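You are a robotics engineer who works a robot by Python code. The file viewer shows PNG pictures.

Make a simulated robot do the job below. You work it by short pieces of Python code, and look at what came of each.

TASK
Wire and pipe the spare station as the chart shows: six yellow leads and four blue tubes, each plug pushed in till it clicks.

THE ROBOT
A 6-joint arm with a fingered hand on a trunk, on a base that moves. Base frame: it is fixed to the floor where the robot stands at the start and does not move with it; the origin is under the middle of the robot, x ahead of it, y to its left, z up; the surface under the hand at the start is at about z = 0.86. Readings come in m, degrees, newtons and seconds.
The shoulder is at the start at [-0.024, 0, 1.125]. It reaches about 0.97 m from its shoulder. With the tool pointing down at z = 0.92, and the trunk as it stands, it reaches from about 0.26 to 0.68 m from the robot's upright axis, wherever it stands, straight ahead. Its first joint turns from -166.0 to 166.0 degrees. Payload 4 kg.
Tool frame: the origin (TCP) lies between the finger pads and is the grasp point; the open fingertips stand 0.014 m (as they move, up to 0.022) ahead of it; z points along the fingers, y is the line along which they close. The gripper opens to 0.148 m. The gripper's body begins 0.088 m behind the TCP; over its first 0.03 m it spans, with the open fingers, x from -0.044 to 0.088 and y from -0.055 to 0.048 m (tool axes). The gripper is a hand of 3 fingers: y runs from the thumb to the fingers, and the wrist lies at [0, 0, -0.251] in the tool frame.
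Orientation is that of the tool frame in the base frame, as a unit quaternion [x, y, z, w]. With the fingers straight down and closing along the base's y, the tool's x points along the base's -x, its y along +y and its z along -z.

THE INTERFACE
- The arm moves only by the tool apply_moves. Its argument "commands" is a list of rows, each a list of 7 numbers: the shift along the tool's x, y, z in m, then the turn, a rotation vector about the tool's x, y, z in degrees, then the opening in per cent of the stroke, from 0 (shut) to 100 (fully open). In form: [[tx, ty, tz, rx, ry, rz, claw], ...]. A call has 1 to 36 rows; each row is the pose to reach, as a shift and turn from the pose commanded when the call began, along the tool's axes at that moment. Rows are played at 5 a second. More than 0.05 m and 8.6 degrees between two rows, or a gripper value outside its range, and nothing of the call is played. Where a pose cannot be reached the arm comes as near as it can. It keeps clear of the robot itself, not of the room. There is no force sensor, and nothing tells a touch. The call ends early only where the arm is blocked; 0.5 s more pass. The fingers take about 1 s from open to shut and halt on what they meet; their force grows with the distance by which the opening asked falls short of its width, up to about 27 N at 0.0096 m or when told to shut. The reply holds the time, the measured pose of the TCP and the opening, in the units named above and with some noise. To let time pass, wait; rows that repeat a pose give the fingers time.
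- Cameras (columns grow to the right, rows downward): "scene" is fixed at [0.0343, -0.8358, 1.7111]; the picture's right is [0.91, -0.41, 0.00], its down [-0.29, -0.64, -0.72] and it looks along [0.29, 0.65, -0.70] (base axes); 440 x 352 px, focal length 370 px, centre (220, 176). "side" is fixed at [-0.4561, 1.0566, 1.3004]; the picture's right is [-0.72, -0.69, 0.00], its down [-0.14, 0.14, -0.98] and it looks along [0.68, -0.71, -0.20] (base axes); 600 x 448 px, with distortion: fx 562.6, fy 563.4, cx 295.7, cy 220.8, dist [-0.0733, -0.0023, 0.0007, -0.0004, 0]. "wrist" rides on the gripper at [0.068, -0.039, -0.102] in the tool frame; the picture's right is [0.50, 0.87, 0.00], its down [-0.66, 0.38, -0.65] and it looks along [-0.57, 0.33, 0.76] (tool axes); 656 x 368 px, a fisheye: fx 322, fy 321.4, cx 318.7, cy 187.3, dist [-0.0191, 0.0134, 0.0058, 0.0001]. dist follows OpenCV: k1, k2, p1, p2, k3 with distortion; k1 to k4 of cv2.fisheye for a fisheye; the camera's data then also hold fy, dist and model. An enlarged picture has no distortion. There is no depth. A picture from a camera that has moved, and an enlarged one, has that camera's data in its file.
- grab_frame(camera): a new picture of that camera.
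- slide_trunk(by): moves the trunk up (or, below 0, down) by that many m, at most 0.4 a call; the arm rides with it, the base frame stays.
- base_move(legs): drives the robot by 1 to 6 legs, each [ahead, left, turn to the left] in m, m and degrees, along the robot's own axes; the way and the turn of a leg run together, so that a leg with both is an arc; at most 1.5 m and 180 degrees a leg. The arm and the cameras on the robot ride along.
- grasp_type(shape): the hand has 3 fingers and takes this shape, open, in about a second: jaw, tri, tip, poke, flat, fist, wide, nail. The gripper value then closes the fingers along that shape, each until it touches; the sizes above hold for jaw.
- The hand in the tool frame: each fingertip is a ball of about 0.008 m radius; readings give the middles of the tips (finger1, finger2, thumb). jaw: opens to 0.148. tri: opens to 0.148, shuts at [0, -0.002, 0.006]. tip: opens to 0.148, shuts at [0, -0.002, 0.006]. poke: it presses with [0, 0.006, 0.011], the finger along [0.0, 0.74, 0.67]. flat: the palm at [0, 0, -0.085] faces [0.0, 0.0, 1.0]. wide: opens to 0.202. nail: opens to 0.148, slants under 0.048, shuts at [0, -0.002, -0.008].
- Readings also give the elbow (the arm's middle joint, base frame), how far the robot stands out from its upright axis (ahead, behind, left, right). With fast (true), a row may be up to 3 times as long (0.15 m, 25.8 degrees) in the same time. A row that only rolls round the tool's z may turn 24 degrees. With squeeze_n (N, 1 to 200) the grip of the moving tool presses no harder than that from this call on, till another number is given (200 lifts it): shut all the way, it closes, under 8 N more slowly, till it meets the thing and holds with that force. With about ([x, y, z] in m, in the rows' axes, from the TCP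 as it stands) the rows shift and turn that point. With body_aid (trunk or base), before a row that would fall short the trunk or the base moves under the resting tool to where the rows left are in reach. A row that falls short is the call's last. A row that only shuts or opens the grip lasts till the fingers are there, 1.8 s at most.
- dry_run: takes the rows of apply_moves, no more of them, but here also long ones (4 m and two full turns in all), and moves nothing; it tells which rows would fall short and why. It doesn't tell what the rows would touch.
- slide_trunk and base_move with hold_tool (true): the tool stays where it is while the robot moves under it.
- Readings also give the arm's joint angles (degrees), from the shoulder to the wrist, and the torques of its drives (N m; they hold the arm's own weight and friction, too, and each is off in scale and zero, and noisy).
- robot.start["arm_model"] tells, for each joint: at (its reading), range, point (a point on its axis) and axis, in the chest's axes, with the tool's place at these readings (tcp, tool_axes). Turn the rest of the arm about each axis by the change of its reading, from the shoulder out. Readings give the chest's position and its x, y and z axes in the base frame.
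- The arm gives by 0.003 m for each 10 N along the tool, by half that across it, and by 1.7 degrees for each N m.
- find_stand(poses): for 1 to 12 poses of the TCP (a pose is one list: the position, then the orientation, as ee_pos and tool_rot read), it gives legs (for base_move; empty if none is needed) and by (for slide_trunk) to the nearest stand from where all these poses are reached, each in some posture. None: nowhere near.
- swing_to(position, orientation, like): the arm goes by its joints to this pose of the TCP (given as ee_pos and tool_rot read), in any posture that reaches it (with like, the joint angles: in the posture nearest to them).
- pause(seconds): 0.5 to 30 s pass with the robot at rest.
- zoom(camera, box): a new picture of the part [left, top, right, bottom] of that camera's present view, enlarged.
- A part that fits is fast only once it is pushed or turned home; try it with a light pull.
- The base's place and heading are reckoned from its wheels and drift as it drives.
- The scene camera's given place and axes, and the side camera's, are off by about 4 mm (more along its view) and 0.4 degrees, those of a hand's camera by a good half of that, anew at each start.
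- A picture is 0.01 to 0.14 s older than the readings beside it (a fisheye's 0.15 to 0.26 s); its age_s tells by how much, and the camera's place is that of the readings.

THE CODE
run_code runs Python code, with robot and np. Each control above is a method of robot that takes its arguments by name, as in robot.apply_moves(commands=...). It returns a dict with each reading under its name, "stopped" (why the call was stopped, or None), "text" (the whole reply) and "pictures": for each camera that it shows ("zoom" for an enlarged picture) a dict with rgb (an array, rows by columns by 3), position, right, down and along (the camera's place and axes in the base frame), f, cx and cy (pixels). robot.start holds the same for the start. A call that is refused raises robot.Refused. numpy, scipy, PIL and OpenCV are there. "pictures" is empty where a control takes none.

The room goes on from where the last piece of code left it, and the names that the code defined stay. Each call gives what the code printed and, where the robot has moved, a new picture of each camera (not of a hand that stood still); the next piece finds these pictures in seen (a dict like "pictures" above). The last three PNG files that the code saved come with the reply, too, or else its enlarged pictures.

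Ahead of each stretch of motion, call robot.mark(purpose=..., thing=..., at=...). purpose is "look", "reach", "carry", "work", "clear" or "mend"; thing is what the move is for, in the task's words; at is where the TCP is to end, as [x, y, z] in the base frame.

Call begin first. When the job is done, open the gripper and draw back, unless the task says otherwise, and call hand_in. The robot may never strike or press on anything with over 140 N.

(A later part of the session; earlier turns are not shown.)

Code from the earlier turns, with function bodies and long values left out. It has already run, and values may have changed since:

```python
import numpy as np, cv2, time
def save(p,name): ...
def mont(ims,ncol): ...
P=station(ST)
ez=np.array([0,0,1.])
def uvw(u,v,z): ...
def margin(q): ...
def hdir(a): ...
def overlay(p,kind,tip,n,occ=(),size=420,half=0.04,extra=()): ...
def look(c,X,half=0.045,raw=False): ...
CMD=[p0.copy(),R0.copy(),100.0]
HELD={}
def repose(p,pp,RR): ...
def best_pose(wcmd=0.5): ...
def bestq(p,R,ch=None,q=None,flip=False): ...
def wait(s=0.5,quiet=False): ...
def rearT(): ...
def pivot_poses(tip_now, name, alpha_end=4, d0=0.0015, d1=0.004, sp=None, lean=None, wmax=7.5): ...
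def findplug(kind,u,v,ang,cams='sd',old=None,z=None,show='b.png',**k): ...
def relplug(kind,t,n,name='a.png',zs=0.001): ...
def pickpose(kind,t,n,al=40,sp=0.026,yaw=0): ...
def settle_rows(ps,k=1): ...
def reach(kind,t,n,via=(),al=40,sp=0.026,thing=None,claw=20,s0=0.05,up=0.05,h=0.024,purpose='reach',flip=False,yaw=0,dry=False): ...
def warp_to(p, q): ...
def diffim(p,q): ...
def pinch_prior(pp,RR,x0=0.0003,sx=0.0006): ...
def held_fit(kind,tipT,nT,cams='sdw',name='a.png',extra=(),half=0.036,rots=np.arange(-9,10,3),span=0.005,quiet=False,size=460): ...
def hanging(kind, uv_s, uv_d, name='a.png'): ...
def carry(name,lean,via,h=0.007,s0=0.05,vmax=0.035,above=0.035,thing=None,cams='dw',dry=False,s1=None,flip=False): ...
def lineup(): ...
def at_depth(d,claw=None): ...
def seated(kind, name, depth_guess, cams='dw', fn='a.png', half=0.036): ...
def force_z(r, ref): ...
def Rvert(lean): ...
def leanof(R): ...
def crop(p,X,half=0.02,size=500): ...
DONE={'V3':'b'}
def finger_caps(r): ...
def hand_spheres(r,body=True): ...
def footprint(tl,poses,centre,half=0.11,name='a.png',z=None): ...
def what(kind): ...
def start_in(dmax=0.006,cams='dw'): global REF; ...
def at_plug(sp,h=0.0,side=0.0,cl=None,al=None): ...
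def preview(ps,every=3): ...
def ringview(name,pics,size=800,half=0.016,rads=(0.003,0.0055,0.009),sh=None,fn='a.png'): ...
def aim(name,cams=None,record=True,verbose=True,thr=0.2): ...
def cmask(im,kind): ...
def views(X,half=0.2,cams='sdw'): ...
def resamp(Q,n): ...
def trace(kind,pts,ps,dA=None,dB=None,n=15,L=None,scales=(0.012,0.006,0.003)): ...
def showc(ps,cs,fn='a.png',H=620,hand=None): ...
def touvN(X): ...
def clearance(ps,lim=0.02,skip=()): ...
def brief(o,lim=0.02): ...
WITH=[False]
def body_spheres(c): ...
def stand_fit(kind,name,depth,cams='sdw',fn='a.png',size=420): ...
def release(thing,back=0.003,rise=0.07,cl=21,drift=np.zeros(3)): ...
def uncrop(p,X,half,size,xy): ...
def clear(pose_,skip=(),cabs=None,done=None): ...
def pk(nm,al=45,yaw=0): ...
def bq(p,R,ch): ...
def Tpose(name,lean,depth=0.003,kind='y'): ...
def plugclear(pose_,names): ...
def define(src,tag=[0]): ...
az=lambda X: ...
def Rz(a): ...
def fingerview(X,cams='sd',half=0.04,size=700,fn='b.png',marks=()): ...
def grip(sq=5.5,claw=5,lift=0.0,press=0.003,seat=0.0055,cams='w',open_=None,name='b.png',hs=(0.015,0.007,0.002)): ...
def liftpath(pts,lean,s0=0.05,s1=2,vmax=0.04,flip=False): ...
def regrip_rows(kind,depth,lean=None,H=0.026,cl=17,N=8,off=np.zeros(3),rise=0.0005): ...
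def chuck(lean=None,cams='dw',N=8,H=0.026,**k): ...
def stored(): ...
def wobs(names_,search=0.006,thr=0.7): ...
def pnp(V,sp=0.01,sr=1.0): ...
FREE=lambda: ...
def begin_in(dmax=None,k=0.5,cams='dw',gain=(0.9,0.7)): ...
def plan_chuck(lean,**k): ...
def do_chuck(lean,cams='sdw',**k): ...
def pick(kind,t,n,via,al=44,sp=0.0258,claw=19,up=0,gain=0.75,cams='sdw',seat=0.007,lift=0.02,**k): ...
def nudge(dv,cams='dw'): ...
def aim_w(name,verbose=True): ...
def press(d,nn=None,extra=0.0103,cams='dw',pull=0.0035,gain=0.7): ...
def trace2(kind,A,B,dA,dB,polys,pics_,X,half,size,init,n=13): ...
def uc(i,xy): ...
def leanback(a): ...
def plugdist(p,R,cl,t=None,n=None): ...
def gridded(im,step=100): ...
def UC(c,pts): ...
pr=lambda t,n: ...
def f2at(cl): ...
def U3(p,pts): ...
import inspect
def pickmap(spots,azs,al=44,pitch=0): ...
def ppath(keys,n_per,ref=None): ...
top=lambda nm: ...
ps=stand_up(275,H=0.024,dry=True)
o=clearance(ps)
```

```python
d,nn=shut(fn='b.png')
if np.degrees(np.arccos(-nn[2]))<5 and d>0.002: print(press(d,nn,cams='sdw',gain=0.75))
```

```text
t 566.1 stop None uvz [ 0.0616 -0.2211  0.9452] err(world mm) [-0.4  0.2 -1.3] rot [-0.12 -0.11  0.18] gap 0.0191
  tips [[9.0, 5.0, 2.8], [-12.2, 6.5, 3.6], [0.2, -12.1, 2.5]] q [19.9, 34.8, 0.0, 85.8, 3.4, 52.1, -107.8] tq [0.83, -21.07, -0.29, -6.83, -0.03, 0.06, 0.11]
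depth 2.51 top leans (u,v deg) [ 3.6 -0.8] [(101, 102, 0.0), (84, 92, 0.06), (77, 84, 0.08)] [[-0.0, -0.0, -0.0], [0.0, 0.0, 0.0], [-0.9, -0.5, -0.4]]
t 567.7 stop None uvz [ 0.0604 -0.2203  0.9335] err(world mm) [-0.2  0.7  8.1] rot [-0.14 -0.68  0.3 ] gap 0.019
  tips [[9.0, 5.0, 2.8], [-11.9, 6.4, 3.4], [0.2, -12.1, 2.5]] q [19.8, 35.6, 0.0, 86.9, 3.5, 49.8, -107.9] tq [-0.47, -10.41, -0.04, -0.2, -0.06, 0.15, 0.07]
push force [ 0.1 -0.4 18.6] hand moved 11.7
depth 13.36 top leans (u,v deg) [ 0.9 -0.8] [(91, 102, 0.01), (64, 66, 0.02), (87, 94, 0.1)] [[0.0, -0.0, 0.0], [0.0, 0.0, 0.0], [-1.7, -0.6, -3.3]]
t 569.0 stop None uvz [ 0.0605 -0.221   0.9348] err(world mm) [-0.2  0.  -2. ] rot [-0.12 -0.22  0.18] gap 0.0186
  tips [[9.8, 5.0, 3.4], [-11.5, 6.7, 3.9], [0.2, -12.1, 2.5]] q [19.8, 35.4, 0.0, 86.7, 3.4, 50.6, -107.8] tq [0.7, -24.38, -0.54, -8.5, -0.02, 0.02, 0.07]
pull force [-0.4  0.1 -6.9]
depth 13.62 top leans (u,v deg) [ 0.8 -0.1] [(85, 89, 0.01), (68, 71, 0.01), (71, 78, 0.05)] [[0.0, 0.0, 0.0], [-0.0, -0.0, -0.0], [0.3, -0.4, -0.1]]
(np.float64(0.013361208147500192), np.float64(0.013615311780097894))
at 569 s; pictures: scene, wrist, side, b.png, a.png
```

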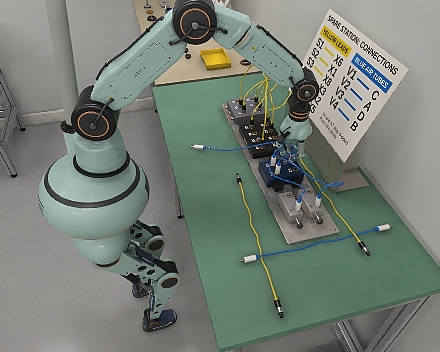

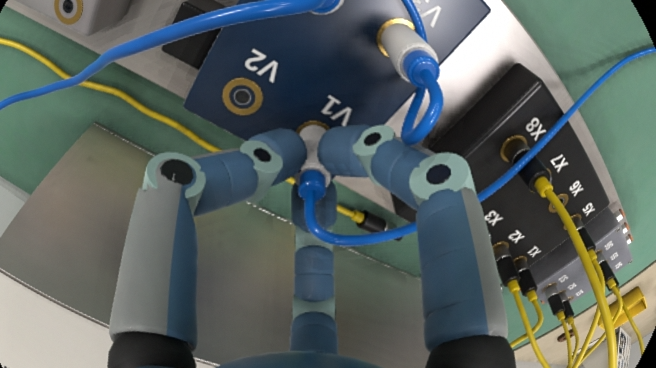

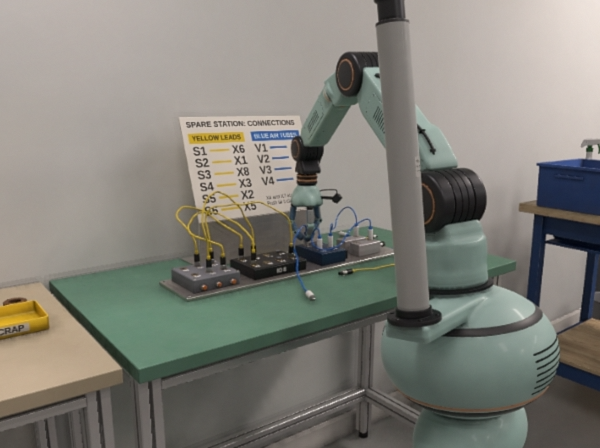

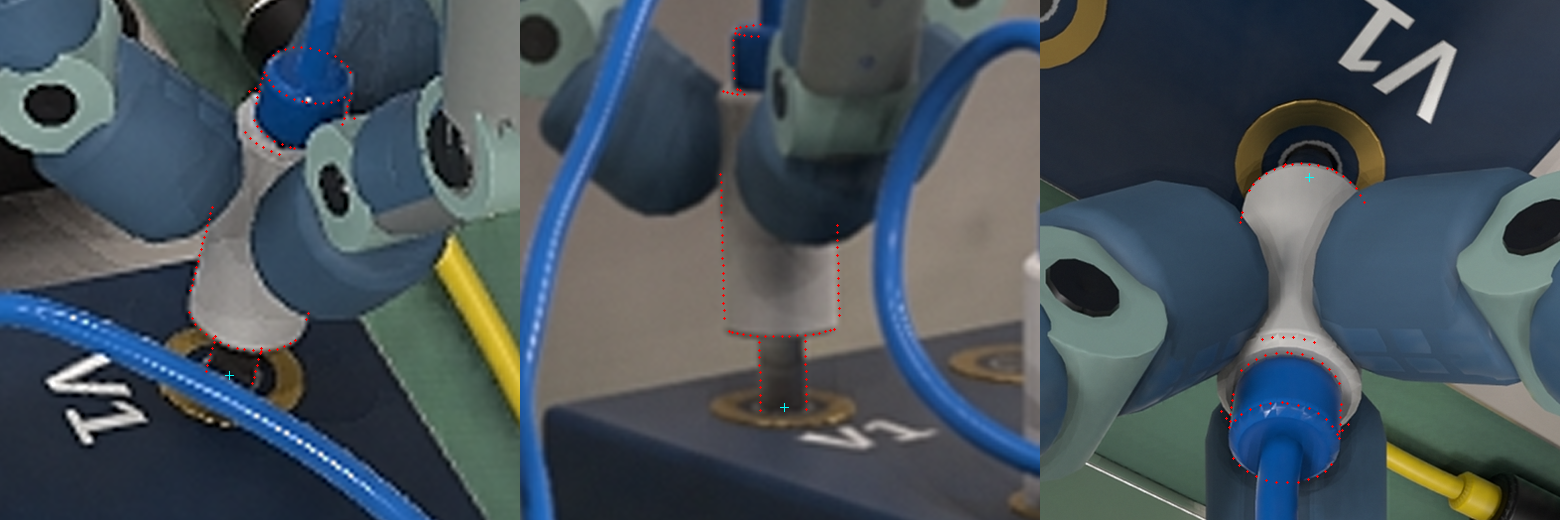

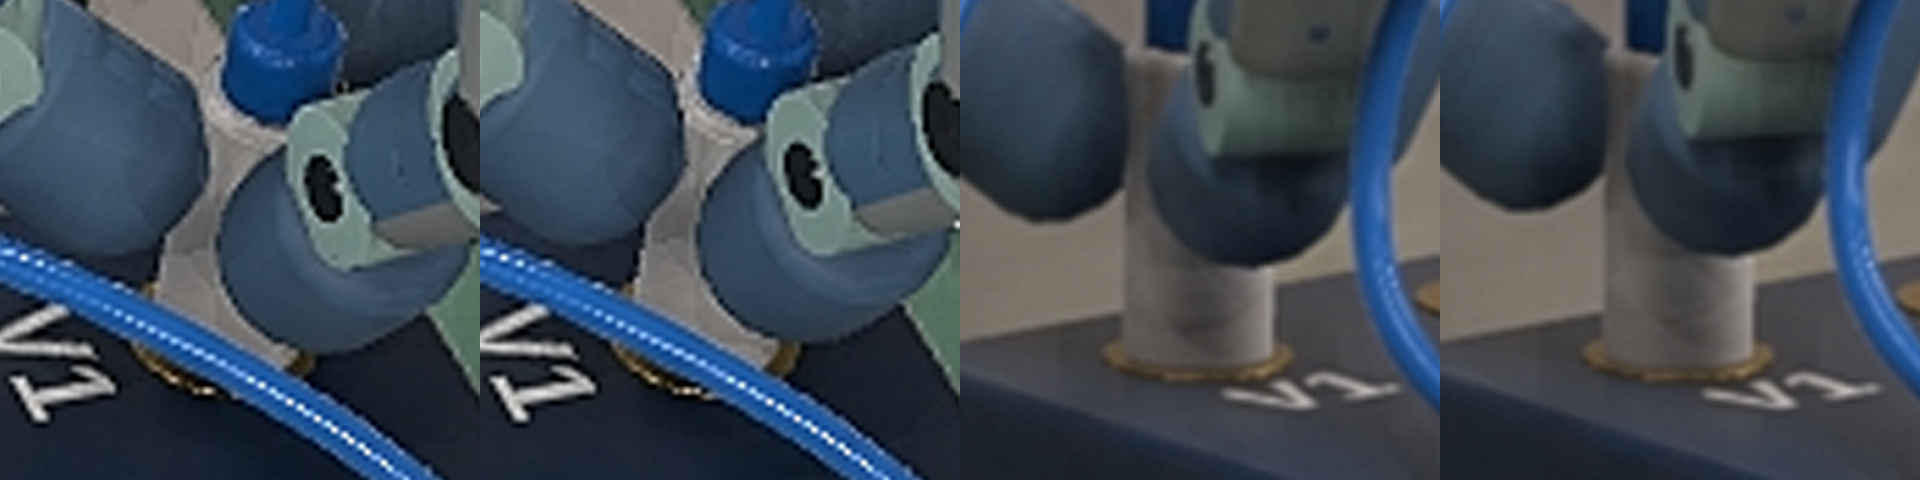

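```python
DONE['V1']='b'; WITH[0]=False
p0=look('s',uvw(-.19,-.05,.867),0.06); save(gridded(crop(p0,uvw(-.19,-.05,.867),0.06,600)),'a.png')
t,n,_=findplug('b',-.212,-.04,152,cams='sd')
```

```text
tip uv [-0.2031 -0.0327  0.8675] ang 158.8 pitch 1.1 [(110, 181, 0.14), (80, 164, 0.03)] score 2.4
at 569 s; pictures: a.png, b.png
```

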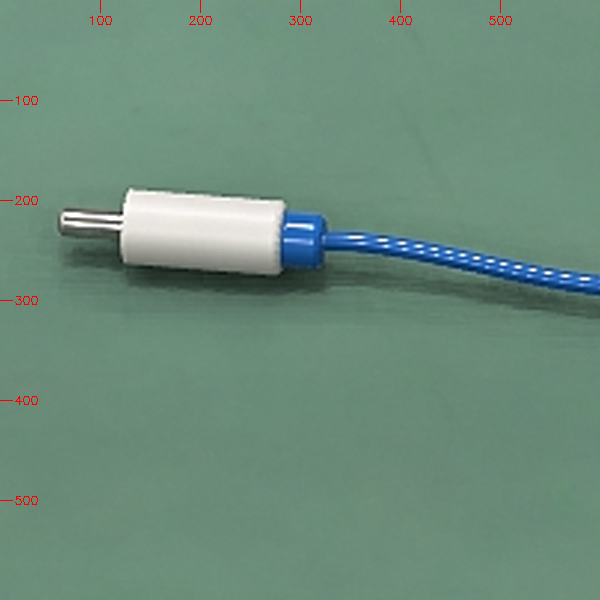

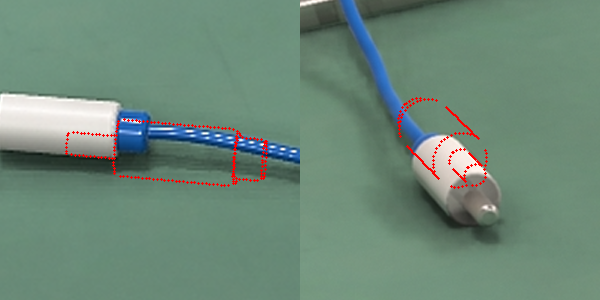

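```python
define('''
def fromcrop(kind,p,X,half,size,tipxy,rearxy,cams='sd'):
    a=onz(p,uncrop(p,X,half,size,tipxy),0.867); b=onz(p,uncrop(p,X,half,size,rearxy),0.867); n=unit(a-b); U=touv(a)
    return findplug(kind,U[0],U[1],np.degrees(np.arctan2(n@ev,n@eu)),cams=cams)
''')
t,n,_=fromcrop('b',p0,uvw(-.19,-.05,.867),0.06,600,(60,221),(326,241))
for yw in (0,-8,-14):
    for al in (44,47):
        pg,R,pin,nh=pickpose('b',t,n,al,0.0262,yw); q=bestq(pg,R); print(yw,al,q.round(0),round(margin(q)),brief(clear((pg,R,19)),0.04))
```

```text
tip uv [-0.2311 -0.0149  0.8675] ang 158.7 pitch -0.2 [(181, 181, 0.01), (161, 163, 0.08)] score 4.8
0 44 [  6.  39. 109.  19.  69.  10.] 38 cS3 -14 table -1
0 47 [  6.  37. 111.  19.  66.  10.] 36 cS3 -1 table -1
-8 44 [  9.  39. 111.  24.  67.  11.] 36 table -1 cS3 -1
-8 47 [  8.  37. 113.  23.  64.  12.] 34 table -1 cS3 10
-14 44 [ 11.  38. 113.  27.  65.  12.] 34 table -1 cS3 13
-14 47 [ 10.  36. 115.  27.  62.  12.] 32 table -1 cS3 22
at 569 s; pictures: b.png
```

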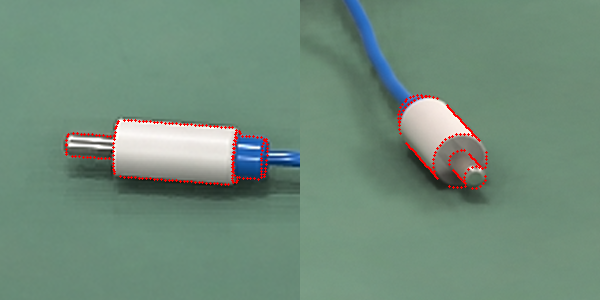

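```python
define('''
def leave_reach(st,kind,t,n,via,al=44,sp=0.0262,yaw=0,claw=19,pre=None,h=0.024,dry=True,s0=0.0,s1=None,thing=None,what_=None):
    pg,R,pin,nh=pickpose(kind,t,n,al,sp,yaw); hov=pin+ez*h-nh*0.004; qf=bestq(hov-R@G,R); pts=list(via)+[hov+(ez*0.045-nh*0.008 if pre is None else pre),hov]
    _,qs,_=check(st,verbose=False); ps=jpath(pts,R,qf,claw,ref=G,s0=s0,s1=len(pts)-1 if s1 is None else s1,start=st[-1],q=qs[-1])
    check(st+ps); clearance(st+ps); armclear(st+ps)
    if dry: return st+ps
    if run(st,'clear',what_ or what(HELD['kind'])+' in '+HELD['name'],quiet=True) is None: return
    PK.update(kind=kind,t=t,n=n,al=al,sp=sp,yaw=yaw,thing=thing or what(kind),purpose='reach')
    r=run(ps,'reach',PK['thing'],pg)
    if r: wait(0.5,True); sync(0.25,0.25); PK['t2'],PK['n2']=relplug(kind,t,n)
    return r
def take(gain=0.75,cams='sdw',seat=0.007,lift=0.02):
    t,n=PK['t'],PK['n']; dv=(PK['t2']-PK['n2']*0.035)-(t-n*0.035); da=np.degrees(np.arccos(np.clip(PK['n2']@n,-1,1)))
    if np.linalg.norm(dv)>0.0035 or da>4: print('plug not where expected',dv*1000,da); return
    PK['t2']=t+(PK['t2']-t)*gain; PK['n2']=unit(n+(PK['n2']-n)*gain); out=grip(lift=lift,cams=cams,seat=seat); WITH[0]=True; return out
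''')
p,R=CMD[0].copy(),CMD[1].copy(); a=hdir(265)
st=[(p-ez*0.002,R,19),(p-ez*0.001,R,19),(p+ez*0.013,R,19),(p+ez*0.04+a*0.008,R,19),(p+ez*0.065+a*0.012,R,19)]
via=[uvw(.0,-.225,1.04),uvw(-.11,-.16,1.025)]
ps=leave_reach(st,'b',t,n,via,al=45,yaw=-8,s0=0.05)
```

```text
rows 26 margin 36 maxstep 8 err 0.0000 q end [  9.  35. 111.  23.  69.  12.] min|q6| 51
clear mm(row): cV3 -2(0) pV1 6(0) V 13(0) pV3 13(0) cS3 17(25)
forearm mm(row): S3 27(25) | last elbow [-0.223 -0.112  1.376] wrist [-0.037 -0.118  1.082]
at 569 s; pictures: none, as the robot has not moved
```

```python
r=leave_reach(st,'b',t,n,via,al=45,yaw=-8,s0=0.05,dry=False)
if r and not r['stopped']: out=take(cams='sdw')
```

```text
rows 26 margin 36 maxstep 8 err 0.0000 q end [  9.  35. 111.  23.  69.  12.] min|q6| 51
clear mm(row): cV3 -2(0) pV1 6(0) V 13(0) pV3 13(0) cS3 17(25)
forearm mm(row): S3 27(25) | last elbow [-0.223 -0.112  1.376] wrist [-0.037 -0.118  1.082]
rows 5 margin 56 maxstep 3 err 0.0000 q end [  21.   31.   83.    3.   59. -109.] min|q6| 51
rows 21 margin 36 maxstep 8 err 0.0000 q end [  9.  35. 111.  23.  69.  12.] min|q6| 60
t 575.4 stop None uvz [-0.1923 -0.0293  0.9042] err(world mm) [-0.1  1.2 -0.4] rot [-0.17  0.21  0.23] gap 0.0264
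  tips [[19.0, 11.0, 6.9], [-18.8, 10.3, 5.7], [-0.4, -21.4, 6.5]] q [8.7, 35.0, 0.0, 111.4, 22.8, 69.0, 12.8] tq [-0.45, -18.75, -0.06, -3.01, 0.27, 0.76, -0.03]
hand camera: shift uvz [-1.  -0.6 -0.2] ang 158.5 [(112, 114, 0.03)] score 4.8
rows 7 margin 35 maxstep 1 err 0.0000 q end [  9.  39. 112.  24.  65.  11.] min|q6| 65
t 577.7 stop None uvz [-0.1966 -0.0301  0.8751] err(world mm) [-0.5 -1.   1.7] rot [-0.08  0.16 -0.09] gap 0.0142
  tips [[12.1, 4.9, 4.8], [-14.0, 3.6, 5.7], [0.1, -13.2, 4.9]] q [8.8, 38.6, 0.0, 111.5, 23.7, 65.5, 11.3] tq [-0.06, -15.79, 0.13, -3.34, 0.0, -0.18, 0.02]
table force [ 0.1 -0.5  6.1]
t 579.1 stop None uvz [-0.1972 -0.0294  0.9005] err(world mm) [-1.  -0.3  0.1] rot [-0.31  0.05 -0.09] gap 0.0133
  tips [[13.0, 5.1, 5.6], [-14.4, 5.1, 5.1], [-0.2, -10.7, 4.2]] q [8.7, 35.1, 0.0, 112.4, 23.3, 67.8, 12.5] tq [-0.08, -18.66, 0.18, -3.45, 0.15, 0.87, 0.02]
tip [ -4.3 -19.7  34.1] alpha 42.4 side -6.1 tilt 87.4 sp 26.3 off [-0.1 -1.1 -1. ] [(110, 111, 0.01), (109, 124, 0.09), (103, 110, 0.05)] score [3.5, 4.3, 3.4] shifts [[0.3, -0.1, 0.1], [0.3, 0.6, -1.0], [-0.0, -0.0, 0.0]]
at 579 s; pictures: scene, wrist, side, a.png, b.png
```

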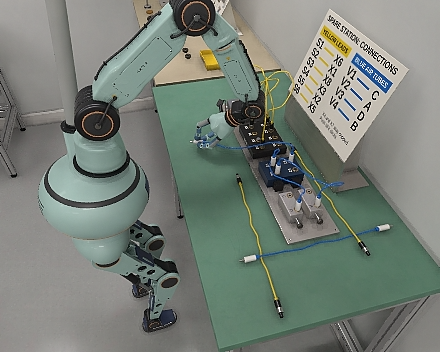

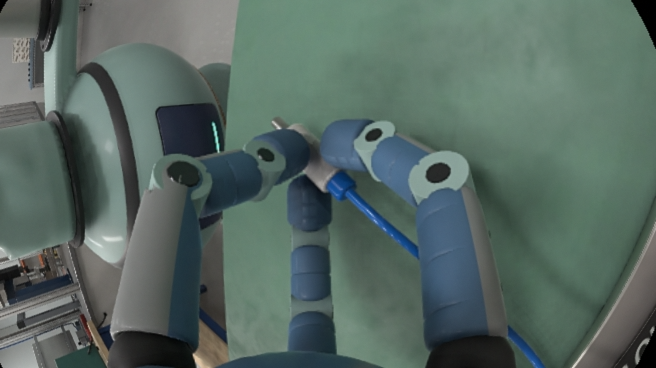

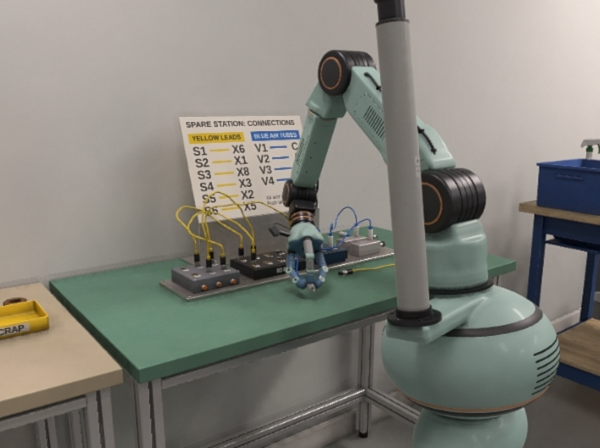

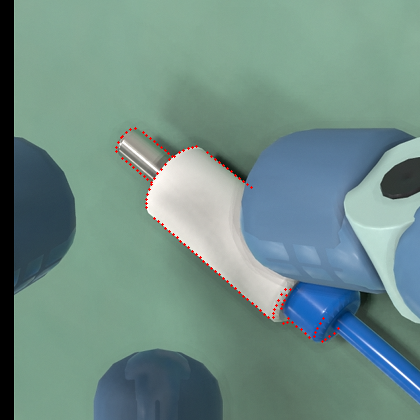

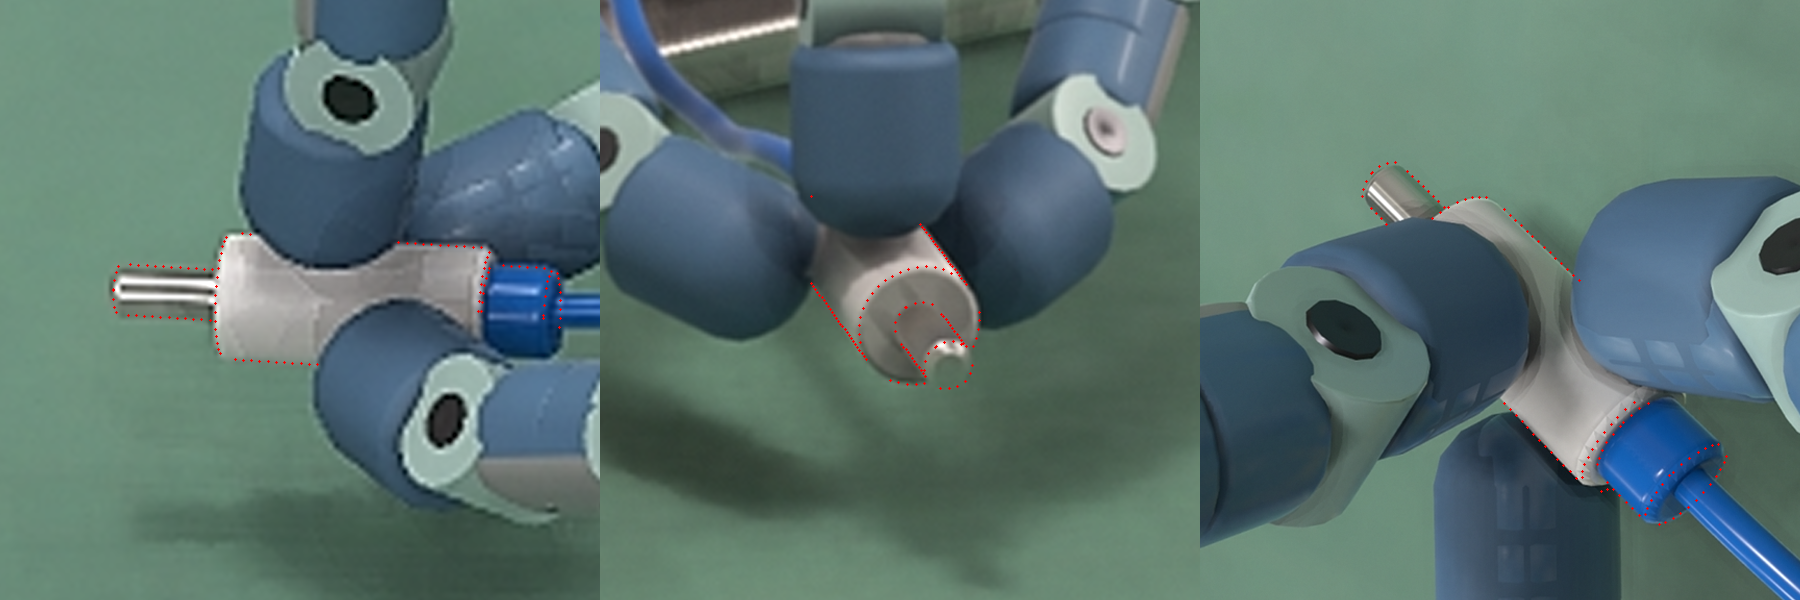

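```python
define('''
def leans(name,Ls,cls):
    w=WITH[0]; WITH[0]=False
    for L_ in Ls:
        R_=Rfor(HELD['n'],L_); p_=P[name]-ez*0.003-R_@HELD['tip']; q_=bestq(p_,R_); print('lean',L_,None if q_ is None else (q_.round(0).tolist(),round(margin(q_))),brief(clear((p_,R_,6)),0.022))
    for cl in cls:
        R_=Rvert(cl); p_=P[name]+ez*0.0295; print('chuck',cl,brief(clear((p_,R_,19)),0.022),'| high',brief(clear((p_+ez*0.009,R_,12)),0.012))
    WITH[0]=w
''')
leans('C',(195,205,215,225,235),(180,195,210,225,240))
via=[uvw(-.175,-.05,.96),uvw(-.185,-.19,1.06),uvw(-.12,-.33,1.06)]
ps=carry('C',212,via,s0=0.08,above=0.03,dry=True); clearance(ps); armclear(ps); preview(ps)
print([round(np.linalg.norm(p+R@rearT()-P['V1']-ez*0.04),3) for p,R,c in ps])
```

```text
lean 195 ([53.0, 33.0, 111.0, 78.0, 47.0, -125.0], 36) cV3 3 cyl 12 pD 16
lean 205 ([54.0, 36.0, 104.0, 68.0, 53.0, -124.0], 43) cV3 -1 cyl 12 pD 19
lean 215 ([54.0, 39.0, 97.0, 60.0, 60.0, -124.0], 48) cV3 -5 cyl 12
lean 225 ([53.0, 43.0, 89.0, 53.0, 67.0, -125.0], 47) cV3 -8 cyl 12 pD 20
lean 235 ([53.0, 46.0, 81.0, 48.0, 74.0, -127.0], 41) cV3 -10 pD 11 cyl 12
chuck 180 cV3 -9 pD 13 cyl 15 cV4 19 | high cV3 -9
chuck 195 cV3 -3 cyl 15 cV4 19 | high cV3 -9
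chuck 210 cV3 1 cyl 15 | high cV3 -7
chuck 225 cV3 3 cyl 15 | high cV3 -7
chuck 240 cV3 1 cyl 15 pD 16 | high cV3 -7
q [  54.   37.   99.   62.   59. -123.]
rows 20 margin 29 maxstep 10 err 0.0000 q end [  54.   37.   99.   62.   59. -123.] min|q6| 59
clear mm(row): cV3 -0(19) cyl 7(19)
forearm mm(row): S3 38(0) | last elbow [-0.288 -0.293  1.379] wrist [-0.129 -0.486  1.136]
0 tip [-0.229 -0.015  0.907] nose az 157 pitch -3 hand lean 331/45 low 0.899 cam [-0.116  0.01   1.025]
3 tip [-0.227 -0.061  0.995] nose az 158 pitch -8 hand lean 317/43 low 0.987 cam [-0.137 -0.057  1.134]
6 tip [-0.233 -0.145  1.037] nose az 157 pitch -20 hand lean 298/41 low 1.034 cam [-0.19  -0.166  1.195]
9 tip [-0.209 -0.223  1.027] nose az 155 pitch -38 hand lean 276/40 low 1.034 cam [-0.223 -0.257  1.188]
12 tip [-0.156 -0.302  1.015] nose az 150 pitch -58 hand lean 255/40 low 1.032 cam [-0.227 -0.336  1.16 ]
15 tip [-0.073 -0.344  0.988] nose az 145 pitch -78 hand lean 235/41 low 1.004 cam [-0.186 -0.368  1.106]
18 tip [-0.001 -0.362  0.924] nose az -150 pitch -90 hand lean 224/43 low 0.940 cam [-0.132 -0.378  1.023]
19 tip [-0.    -0.362  0.914] nose az -150 pitch -90 hand lean 224/43 low 0.929 cam [-0.131 -0.378  1.013]
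[np.float64(0.306), np.float64(0.296), np.float64(0.288), np.float64(0.283), np.float64(0.28), np.float64(0.279), np.float64(0.277), np.float64(0.274), np.float64(0.267), np.float64(0.259), np.float64(0.253), np.float64(0.248), np.float64(0.244), np.float64(0.24), np.float64(0.225), np.float64(0.204), np.float64(0.184), np.float64(0.166), np.float64(0.158), np.float64(0.156)]
at 579 s; pictures: none, as the robot has not moved
```

```python
define('''
def carryk(name,lean,keys,h=0.007,above=0.03,cams='sdw',dry=False,back=0.008,vmax=0.036,wmax=7.6,purpose='carry'):
    tT,nT=HELD['tip'],HELD['n']; C=rearT(); Rf=Rfor(nT,lean); goal=P[name]+ez*h+Rf@(C-tT); last=keys[-1][0]
    ps=kpath(list(keys)+[(goal+ez*above+unit((last-goal)*[1,1,0])*back,Rf),(goal,Rf)],ref=C,vmax=vmax,wmax=wmax)
    if dry: check(ps); clearance(ps); armclear(ps); preview(ps); return ps
    r=run(ps,purpose,what(HELD['kind'])+' to '+name)
    if r:
        wait(0.5,True); sync(0.25,0.25); held_fit(HELD['kind'],tT,nT,cams=cams,extra=[P[name]]); HELD['e']=aim(name); HELD['name']=name
    return r
''')
keys=[(uvw(-.178,-.06,.97),Rhand(153,36,330)),(uvw(-.185,-.19,1.06),Rhand(172,12,325)),(uvw(-.115,-.33,1.065),Rhand(200,28,225))]
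ps=carryk('C',208,keys,dry=True)
```

```text
rows 20 margin 21 maxstep 13 err 0.0000 q end [  54.   36.  102.   65.   56. -123.] min|q6| 54
clear mm(row): cV3 1(19) cyl 7(19)
forearm mm(row):  | last elbow [-0.291 -0.288  1.385] wrist [-0.137 -0.476  1.136]
0 tip [-0.231 -0.017  0.906] nose az 157 pitch -4 hand lean 330/43 low 0.899 cam [-0.121  0.009  1.027]
3 tip [-0.227 -0.071  0.987] nose az 161 pitch -18 hand lean 331/30 low 0.988 cam [-0.15  -0.028  1.127]
6 tip [-0.23  -0.168  1.027] nose az 173 pitch -34 hand lean 330/15 low 1.038 cam [-0.204 -0.108  1.179]
9 tip [-0.201 -0.251  1.022] nose az -178 pitch -50 hand lean 258/9 low 1.041 cam [-0.232 -0.198  1.175]
12 tip [-0.152 -0.315  1.016] nose az -174 pitch -66 hand lean 228/22 low 1.036 cam [-0.232 -0.289  1.158]
15 tip [-0.068 -0.35   0.991] nose az -173 pitch -84 hand lean 222/37 low 1.008 cam [-0.188 -0.349  1.104]
18 tip [-0.002 -0.362  0.924] nose az 7 pitch -90 hand lean 220/43 low 0.939 cam [-0.134 -0.368  1.023]
19 tip [ 0.    -0.362  0.914] nose az -165 pitch -90 hand lean 220/43 low 0.929 cam [-0.132 -0.369  1.013]
at 579 s; pictures: none, as the robot has not moved
```

```python
r=carryk('C',208,keys)
Xv=uvw(.02,-.3,.95); vs=views(Xv,0.17,'sd'); showc(vs,[],'b.png',H=700)
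```

```text
rows 20 margin 21 maxstep 13 err 0.0000 q end [  54.   36.  102.   65.   56. -123.] min|q6| 54
t 583.5 stop None uvz [-0.0065 -0.3671  0.9505] err(world mm) [ 0.6 -0.7 -1.7] rot [-0.11  0.1  -0.02] gap 0.0133
  tips [[12.1, 4.8, 4.5], [-14.2, 5.7, 4.3], [-0.2, -10.7, 4.2]] q [53.7, 36.0, 0.0, 101.8, 64.9, 55.8, -123.0] tq [1.11, -19.62, -0.02, -5.14, 0.59, 0.44, 0.07]
tip [ -4.  -18.9  34.5] alpha 41.6 side -5.8 tilt 0.8 sp 26.1 off [-0.  -0.9 -0.8] [(22, 76, 0.11), (73, 77, 0.11), (95, 104, 0.06)] score [3.4, 0.9, 3.3] shifts [[-3.0, 3.2, 0.5], [0.9, 0.8, -0.7], [0.0, -0.0, 0.0]]
[('s', 0.01, [3.5, -2.0, 0.7], [-5.6, 5.4, 6.2]), ('d', 0.71, [-0.0, -0.1, 0.1], [1.9, 1.2, 5.6]), ('w', 0.96, [-0.3, 0.6, -0.5], [1.3, -0.3, 6.9])]
tip - socket (u,v,z mm) [1.66 0.78 5.93] sd [0.18 0.14 0.14]
at 584 s; pictures: scene, wrist, side, a.png, b.png
```

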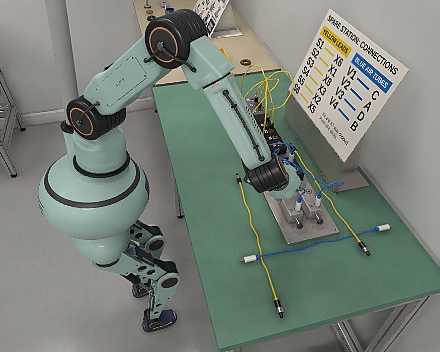

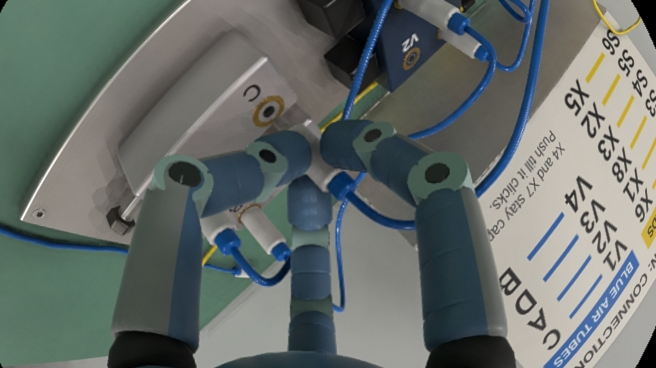

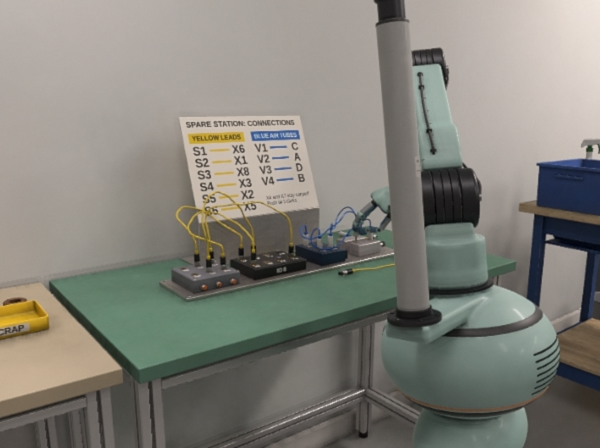

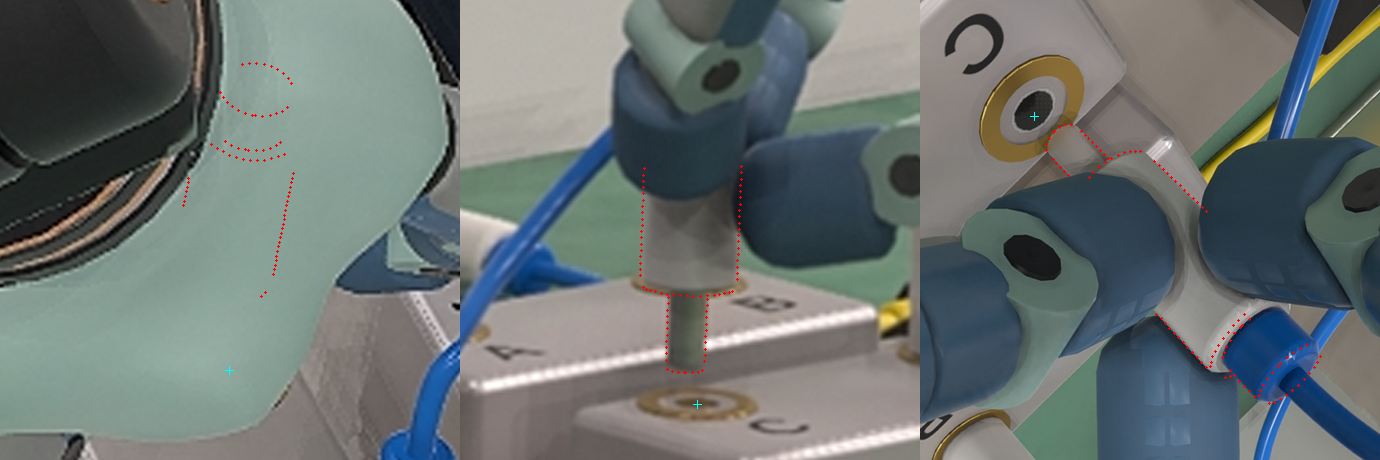

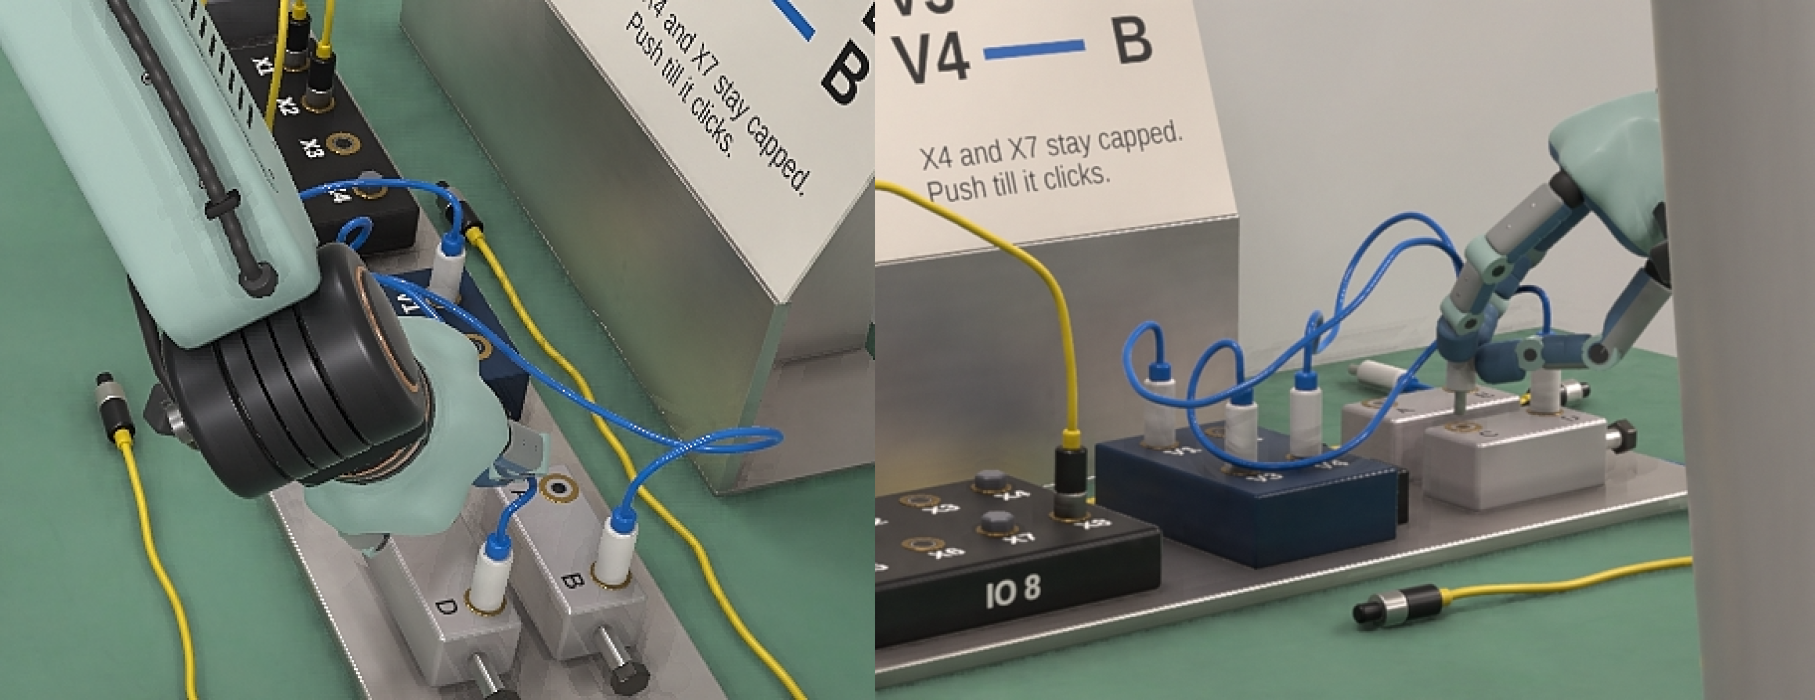

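```python
held_fit('b',HELD['tip'],HELD['n'],cams='dw',extra=[P['C']],rots=(-3,0,3),span=0.003); HELD['e']=aim('C'); square(h=0.003,cams='dw')
```

```text
tip [ -4.  -18.9  34.6] alpha 41.6 side -5.7 tilt 0.8 sp 26.1 off [-0.1 -0.9 -0.8] [(76, 78, 0.09), (96, 103, 0.07)] score [3.5, 3.4] shifts [[0.8, 0.7, -0.7], [0.0, -0.0, -0.0]]
[('d', 0.7, [-0.0, -0.1, 0.1], [1.8, 1.0, 5.6]), ('w', 0.96, [-0.3, 0.6, -0.5], [1.3, -0.3, 6.8])]
tip - socket (u,v,z mm) [3.05 0.03 5.27] sd [0.2  0.16 0.15]
rows 2 margin 44 maxstep 0 err 0.0000 q end [  54.   36.  103.   65.   55. -123.] min|q6| 55
t 584.6 stop None uvz [-0.0097 -0.3666  0.9494] err(world mm) [-0.  -0.4 -0.3] rot [0.12 0.2  0.05] gap 0.0126
  tips [[12.1, 4.8, 4.5], [-14.5, 4.6, 6.1], [-0.4, -10.4, 3.5]] q [53.7, 35.6, 0.0, 102.5, 64.5, 55.2, -122.8] tq [1.18, -19.4, -0.34, -5.04, 0.39, 0.46, 0.07]
tip [ -3.2 -18.9  33.5] alpha 41.7 side -5.0 tilt 0.9 sp 25.3 off [ 0.2 -1.3 -1.2] [(70, 72, 0.12), (95, 105, 0.1)] score [3.7, 3.2] shifts [[1.2, 1.3, -1.2], [0.0, -0.0, -0.0]]
[('d', 0.72, [-0.0, 0.0, -0.1], [-2.0, 2.4, 4.1]), ('w', 0.87, [-0.3, -0.2, -0.3], [-2.9, 1.4, 5.5])]
tip - socket (u,v,z mm) [-1.12  0.95  3.82] sd [0.21 0.16 0.15]
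at 585 s; pictures: scene, wrist, side, a.png
```

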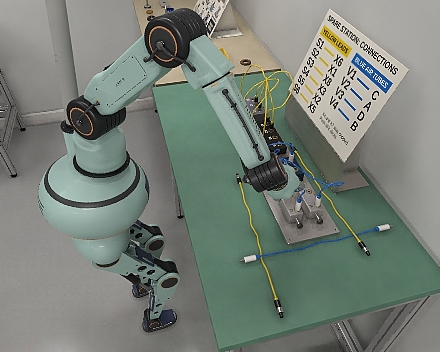

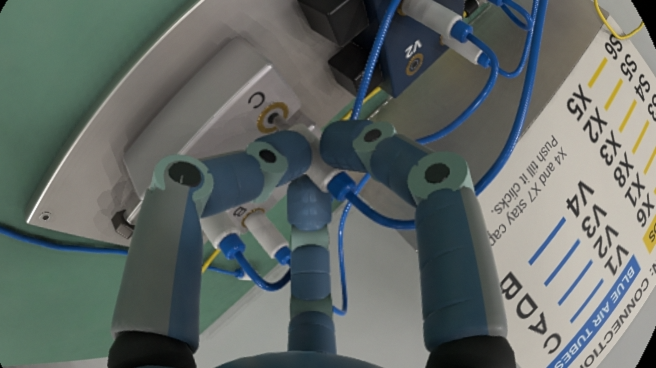

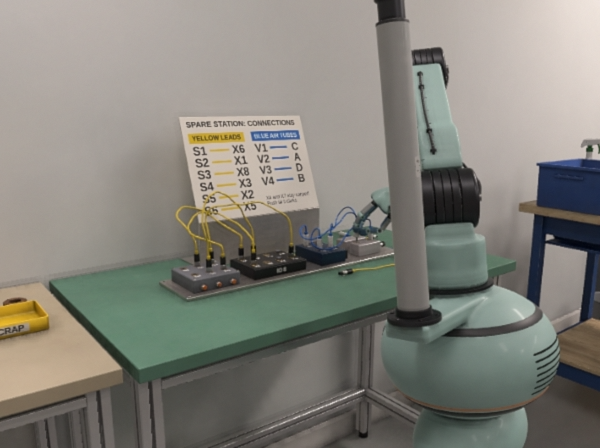

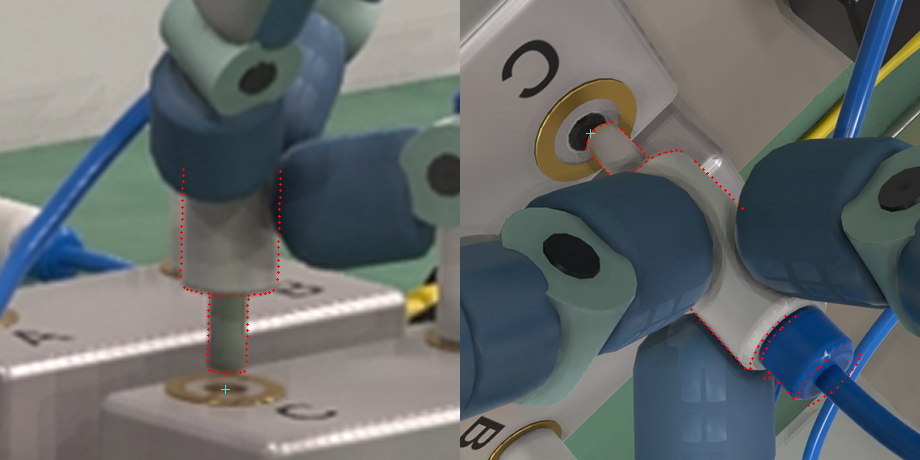

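```python
X=P['C']+ez*0.004; ims=[]
for c in 'dw':
    p=look(c,X,0.014); p=repose(p,*best_pose(0.6)) if c=='w' else p; HELD['pics'][c+'2']=p
    im=crop(p,X,0.012,700).astype(float); im=np.clip((im-im.mean())*1.8+128,0,255).astype(np.uint8)
    ims.append(gridded(im)); 
    ims.append(overlay(p,'b',HELD['tw']+HELD['sh'][c],HELD['nw'],size=700,half=0.028,extra=[P['C']]))
save(mont(ims,2),'a.png')
```

```text
at 585 s; pictures: a.png
```

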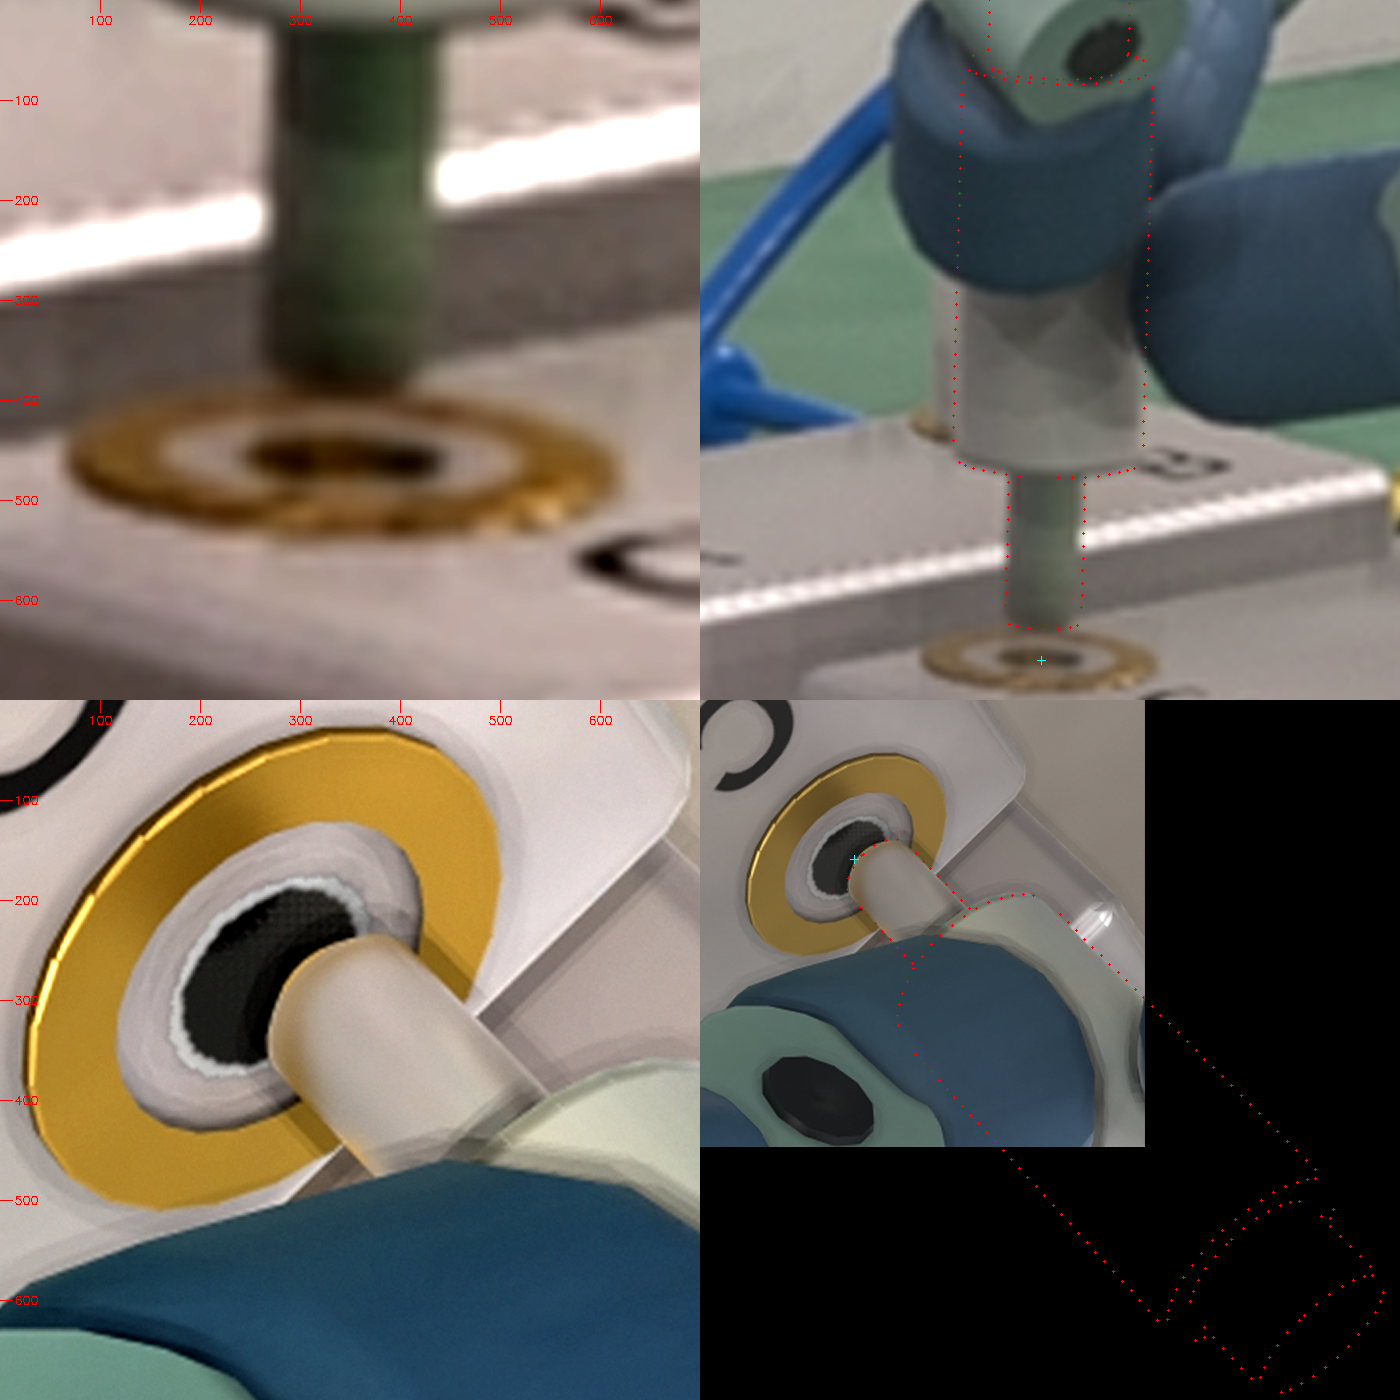

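```python
HELD['pics'].pop('d2'); HELD['pics'].pop('w2')
d,nn=begin_in(dmax=0.006,cams='dw',k=0.7,gain=(0.88,0.88))
```

```text
rows 7 margin 44 maxstep 1 err 0.0000 q end [  54.   37.  103.   66.   54. -125.] min|q6| 54
t 586.6 stop None uvz [-0.0092 -0.3675  0.9416] err(world mm) [-0.2 -0.7  1.9] rot [-0.01  0.02  0.07] gap 0.0126
  tips [[12.1, 4.8, 4.5], [-14.3, 6.1, 6.6], [0.8, -9.4, 4.4]] q [53.5, 36.3, 0.0, 102.9, 65.7, 54.2, -124.8] tq [1.65, -17.34, -0.21, -3.79, 0.14, 0.14, 0.02]
force [ 1.  -0.1  3.5]
tip [ -2.7 -20.9  32.6] alpha 44.6 side -4.4 tilt 3.0 sp 26.0 off [ 0.3 -1.3 -1.3] [(60, 67, 0.01), (92, 102, 0.09)] score [3.3, 3.6] shifts [[2.8, 1.6, 1.5], [-0.0, 0.0, -0.0]]
[('d', 0.67, [-0.1, -0.0, -0.0], [-1.7, 1.3, -2.9]), ('w', 0.49, [-1.1, -0.6, -1.4], [-3.4, 0.3, -2.9])]
tip - socket (u,v,z mm) [-1.34  0.24 -3.26] sd [0.29 0.31 0.18]
depth 3.43 top leans (u,v deg) [0.3 0.5] [(58, 61, 0.02), (79, 86, 0.03)] [[-0.0, -0.0, 0.0], [-0.8, -0.6, -1.4]]
at 587 s; pictures: scene, wrist, side, a.png
```

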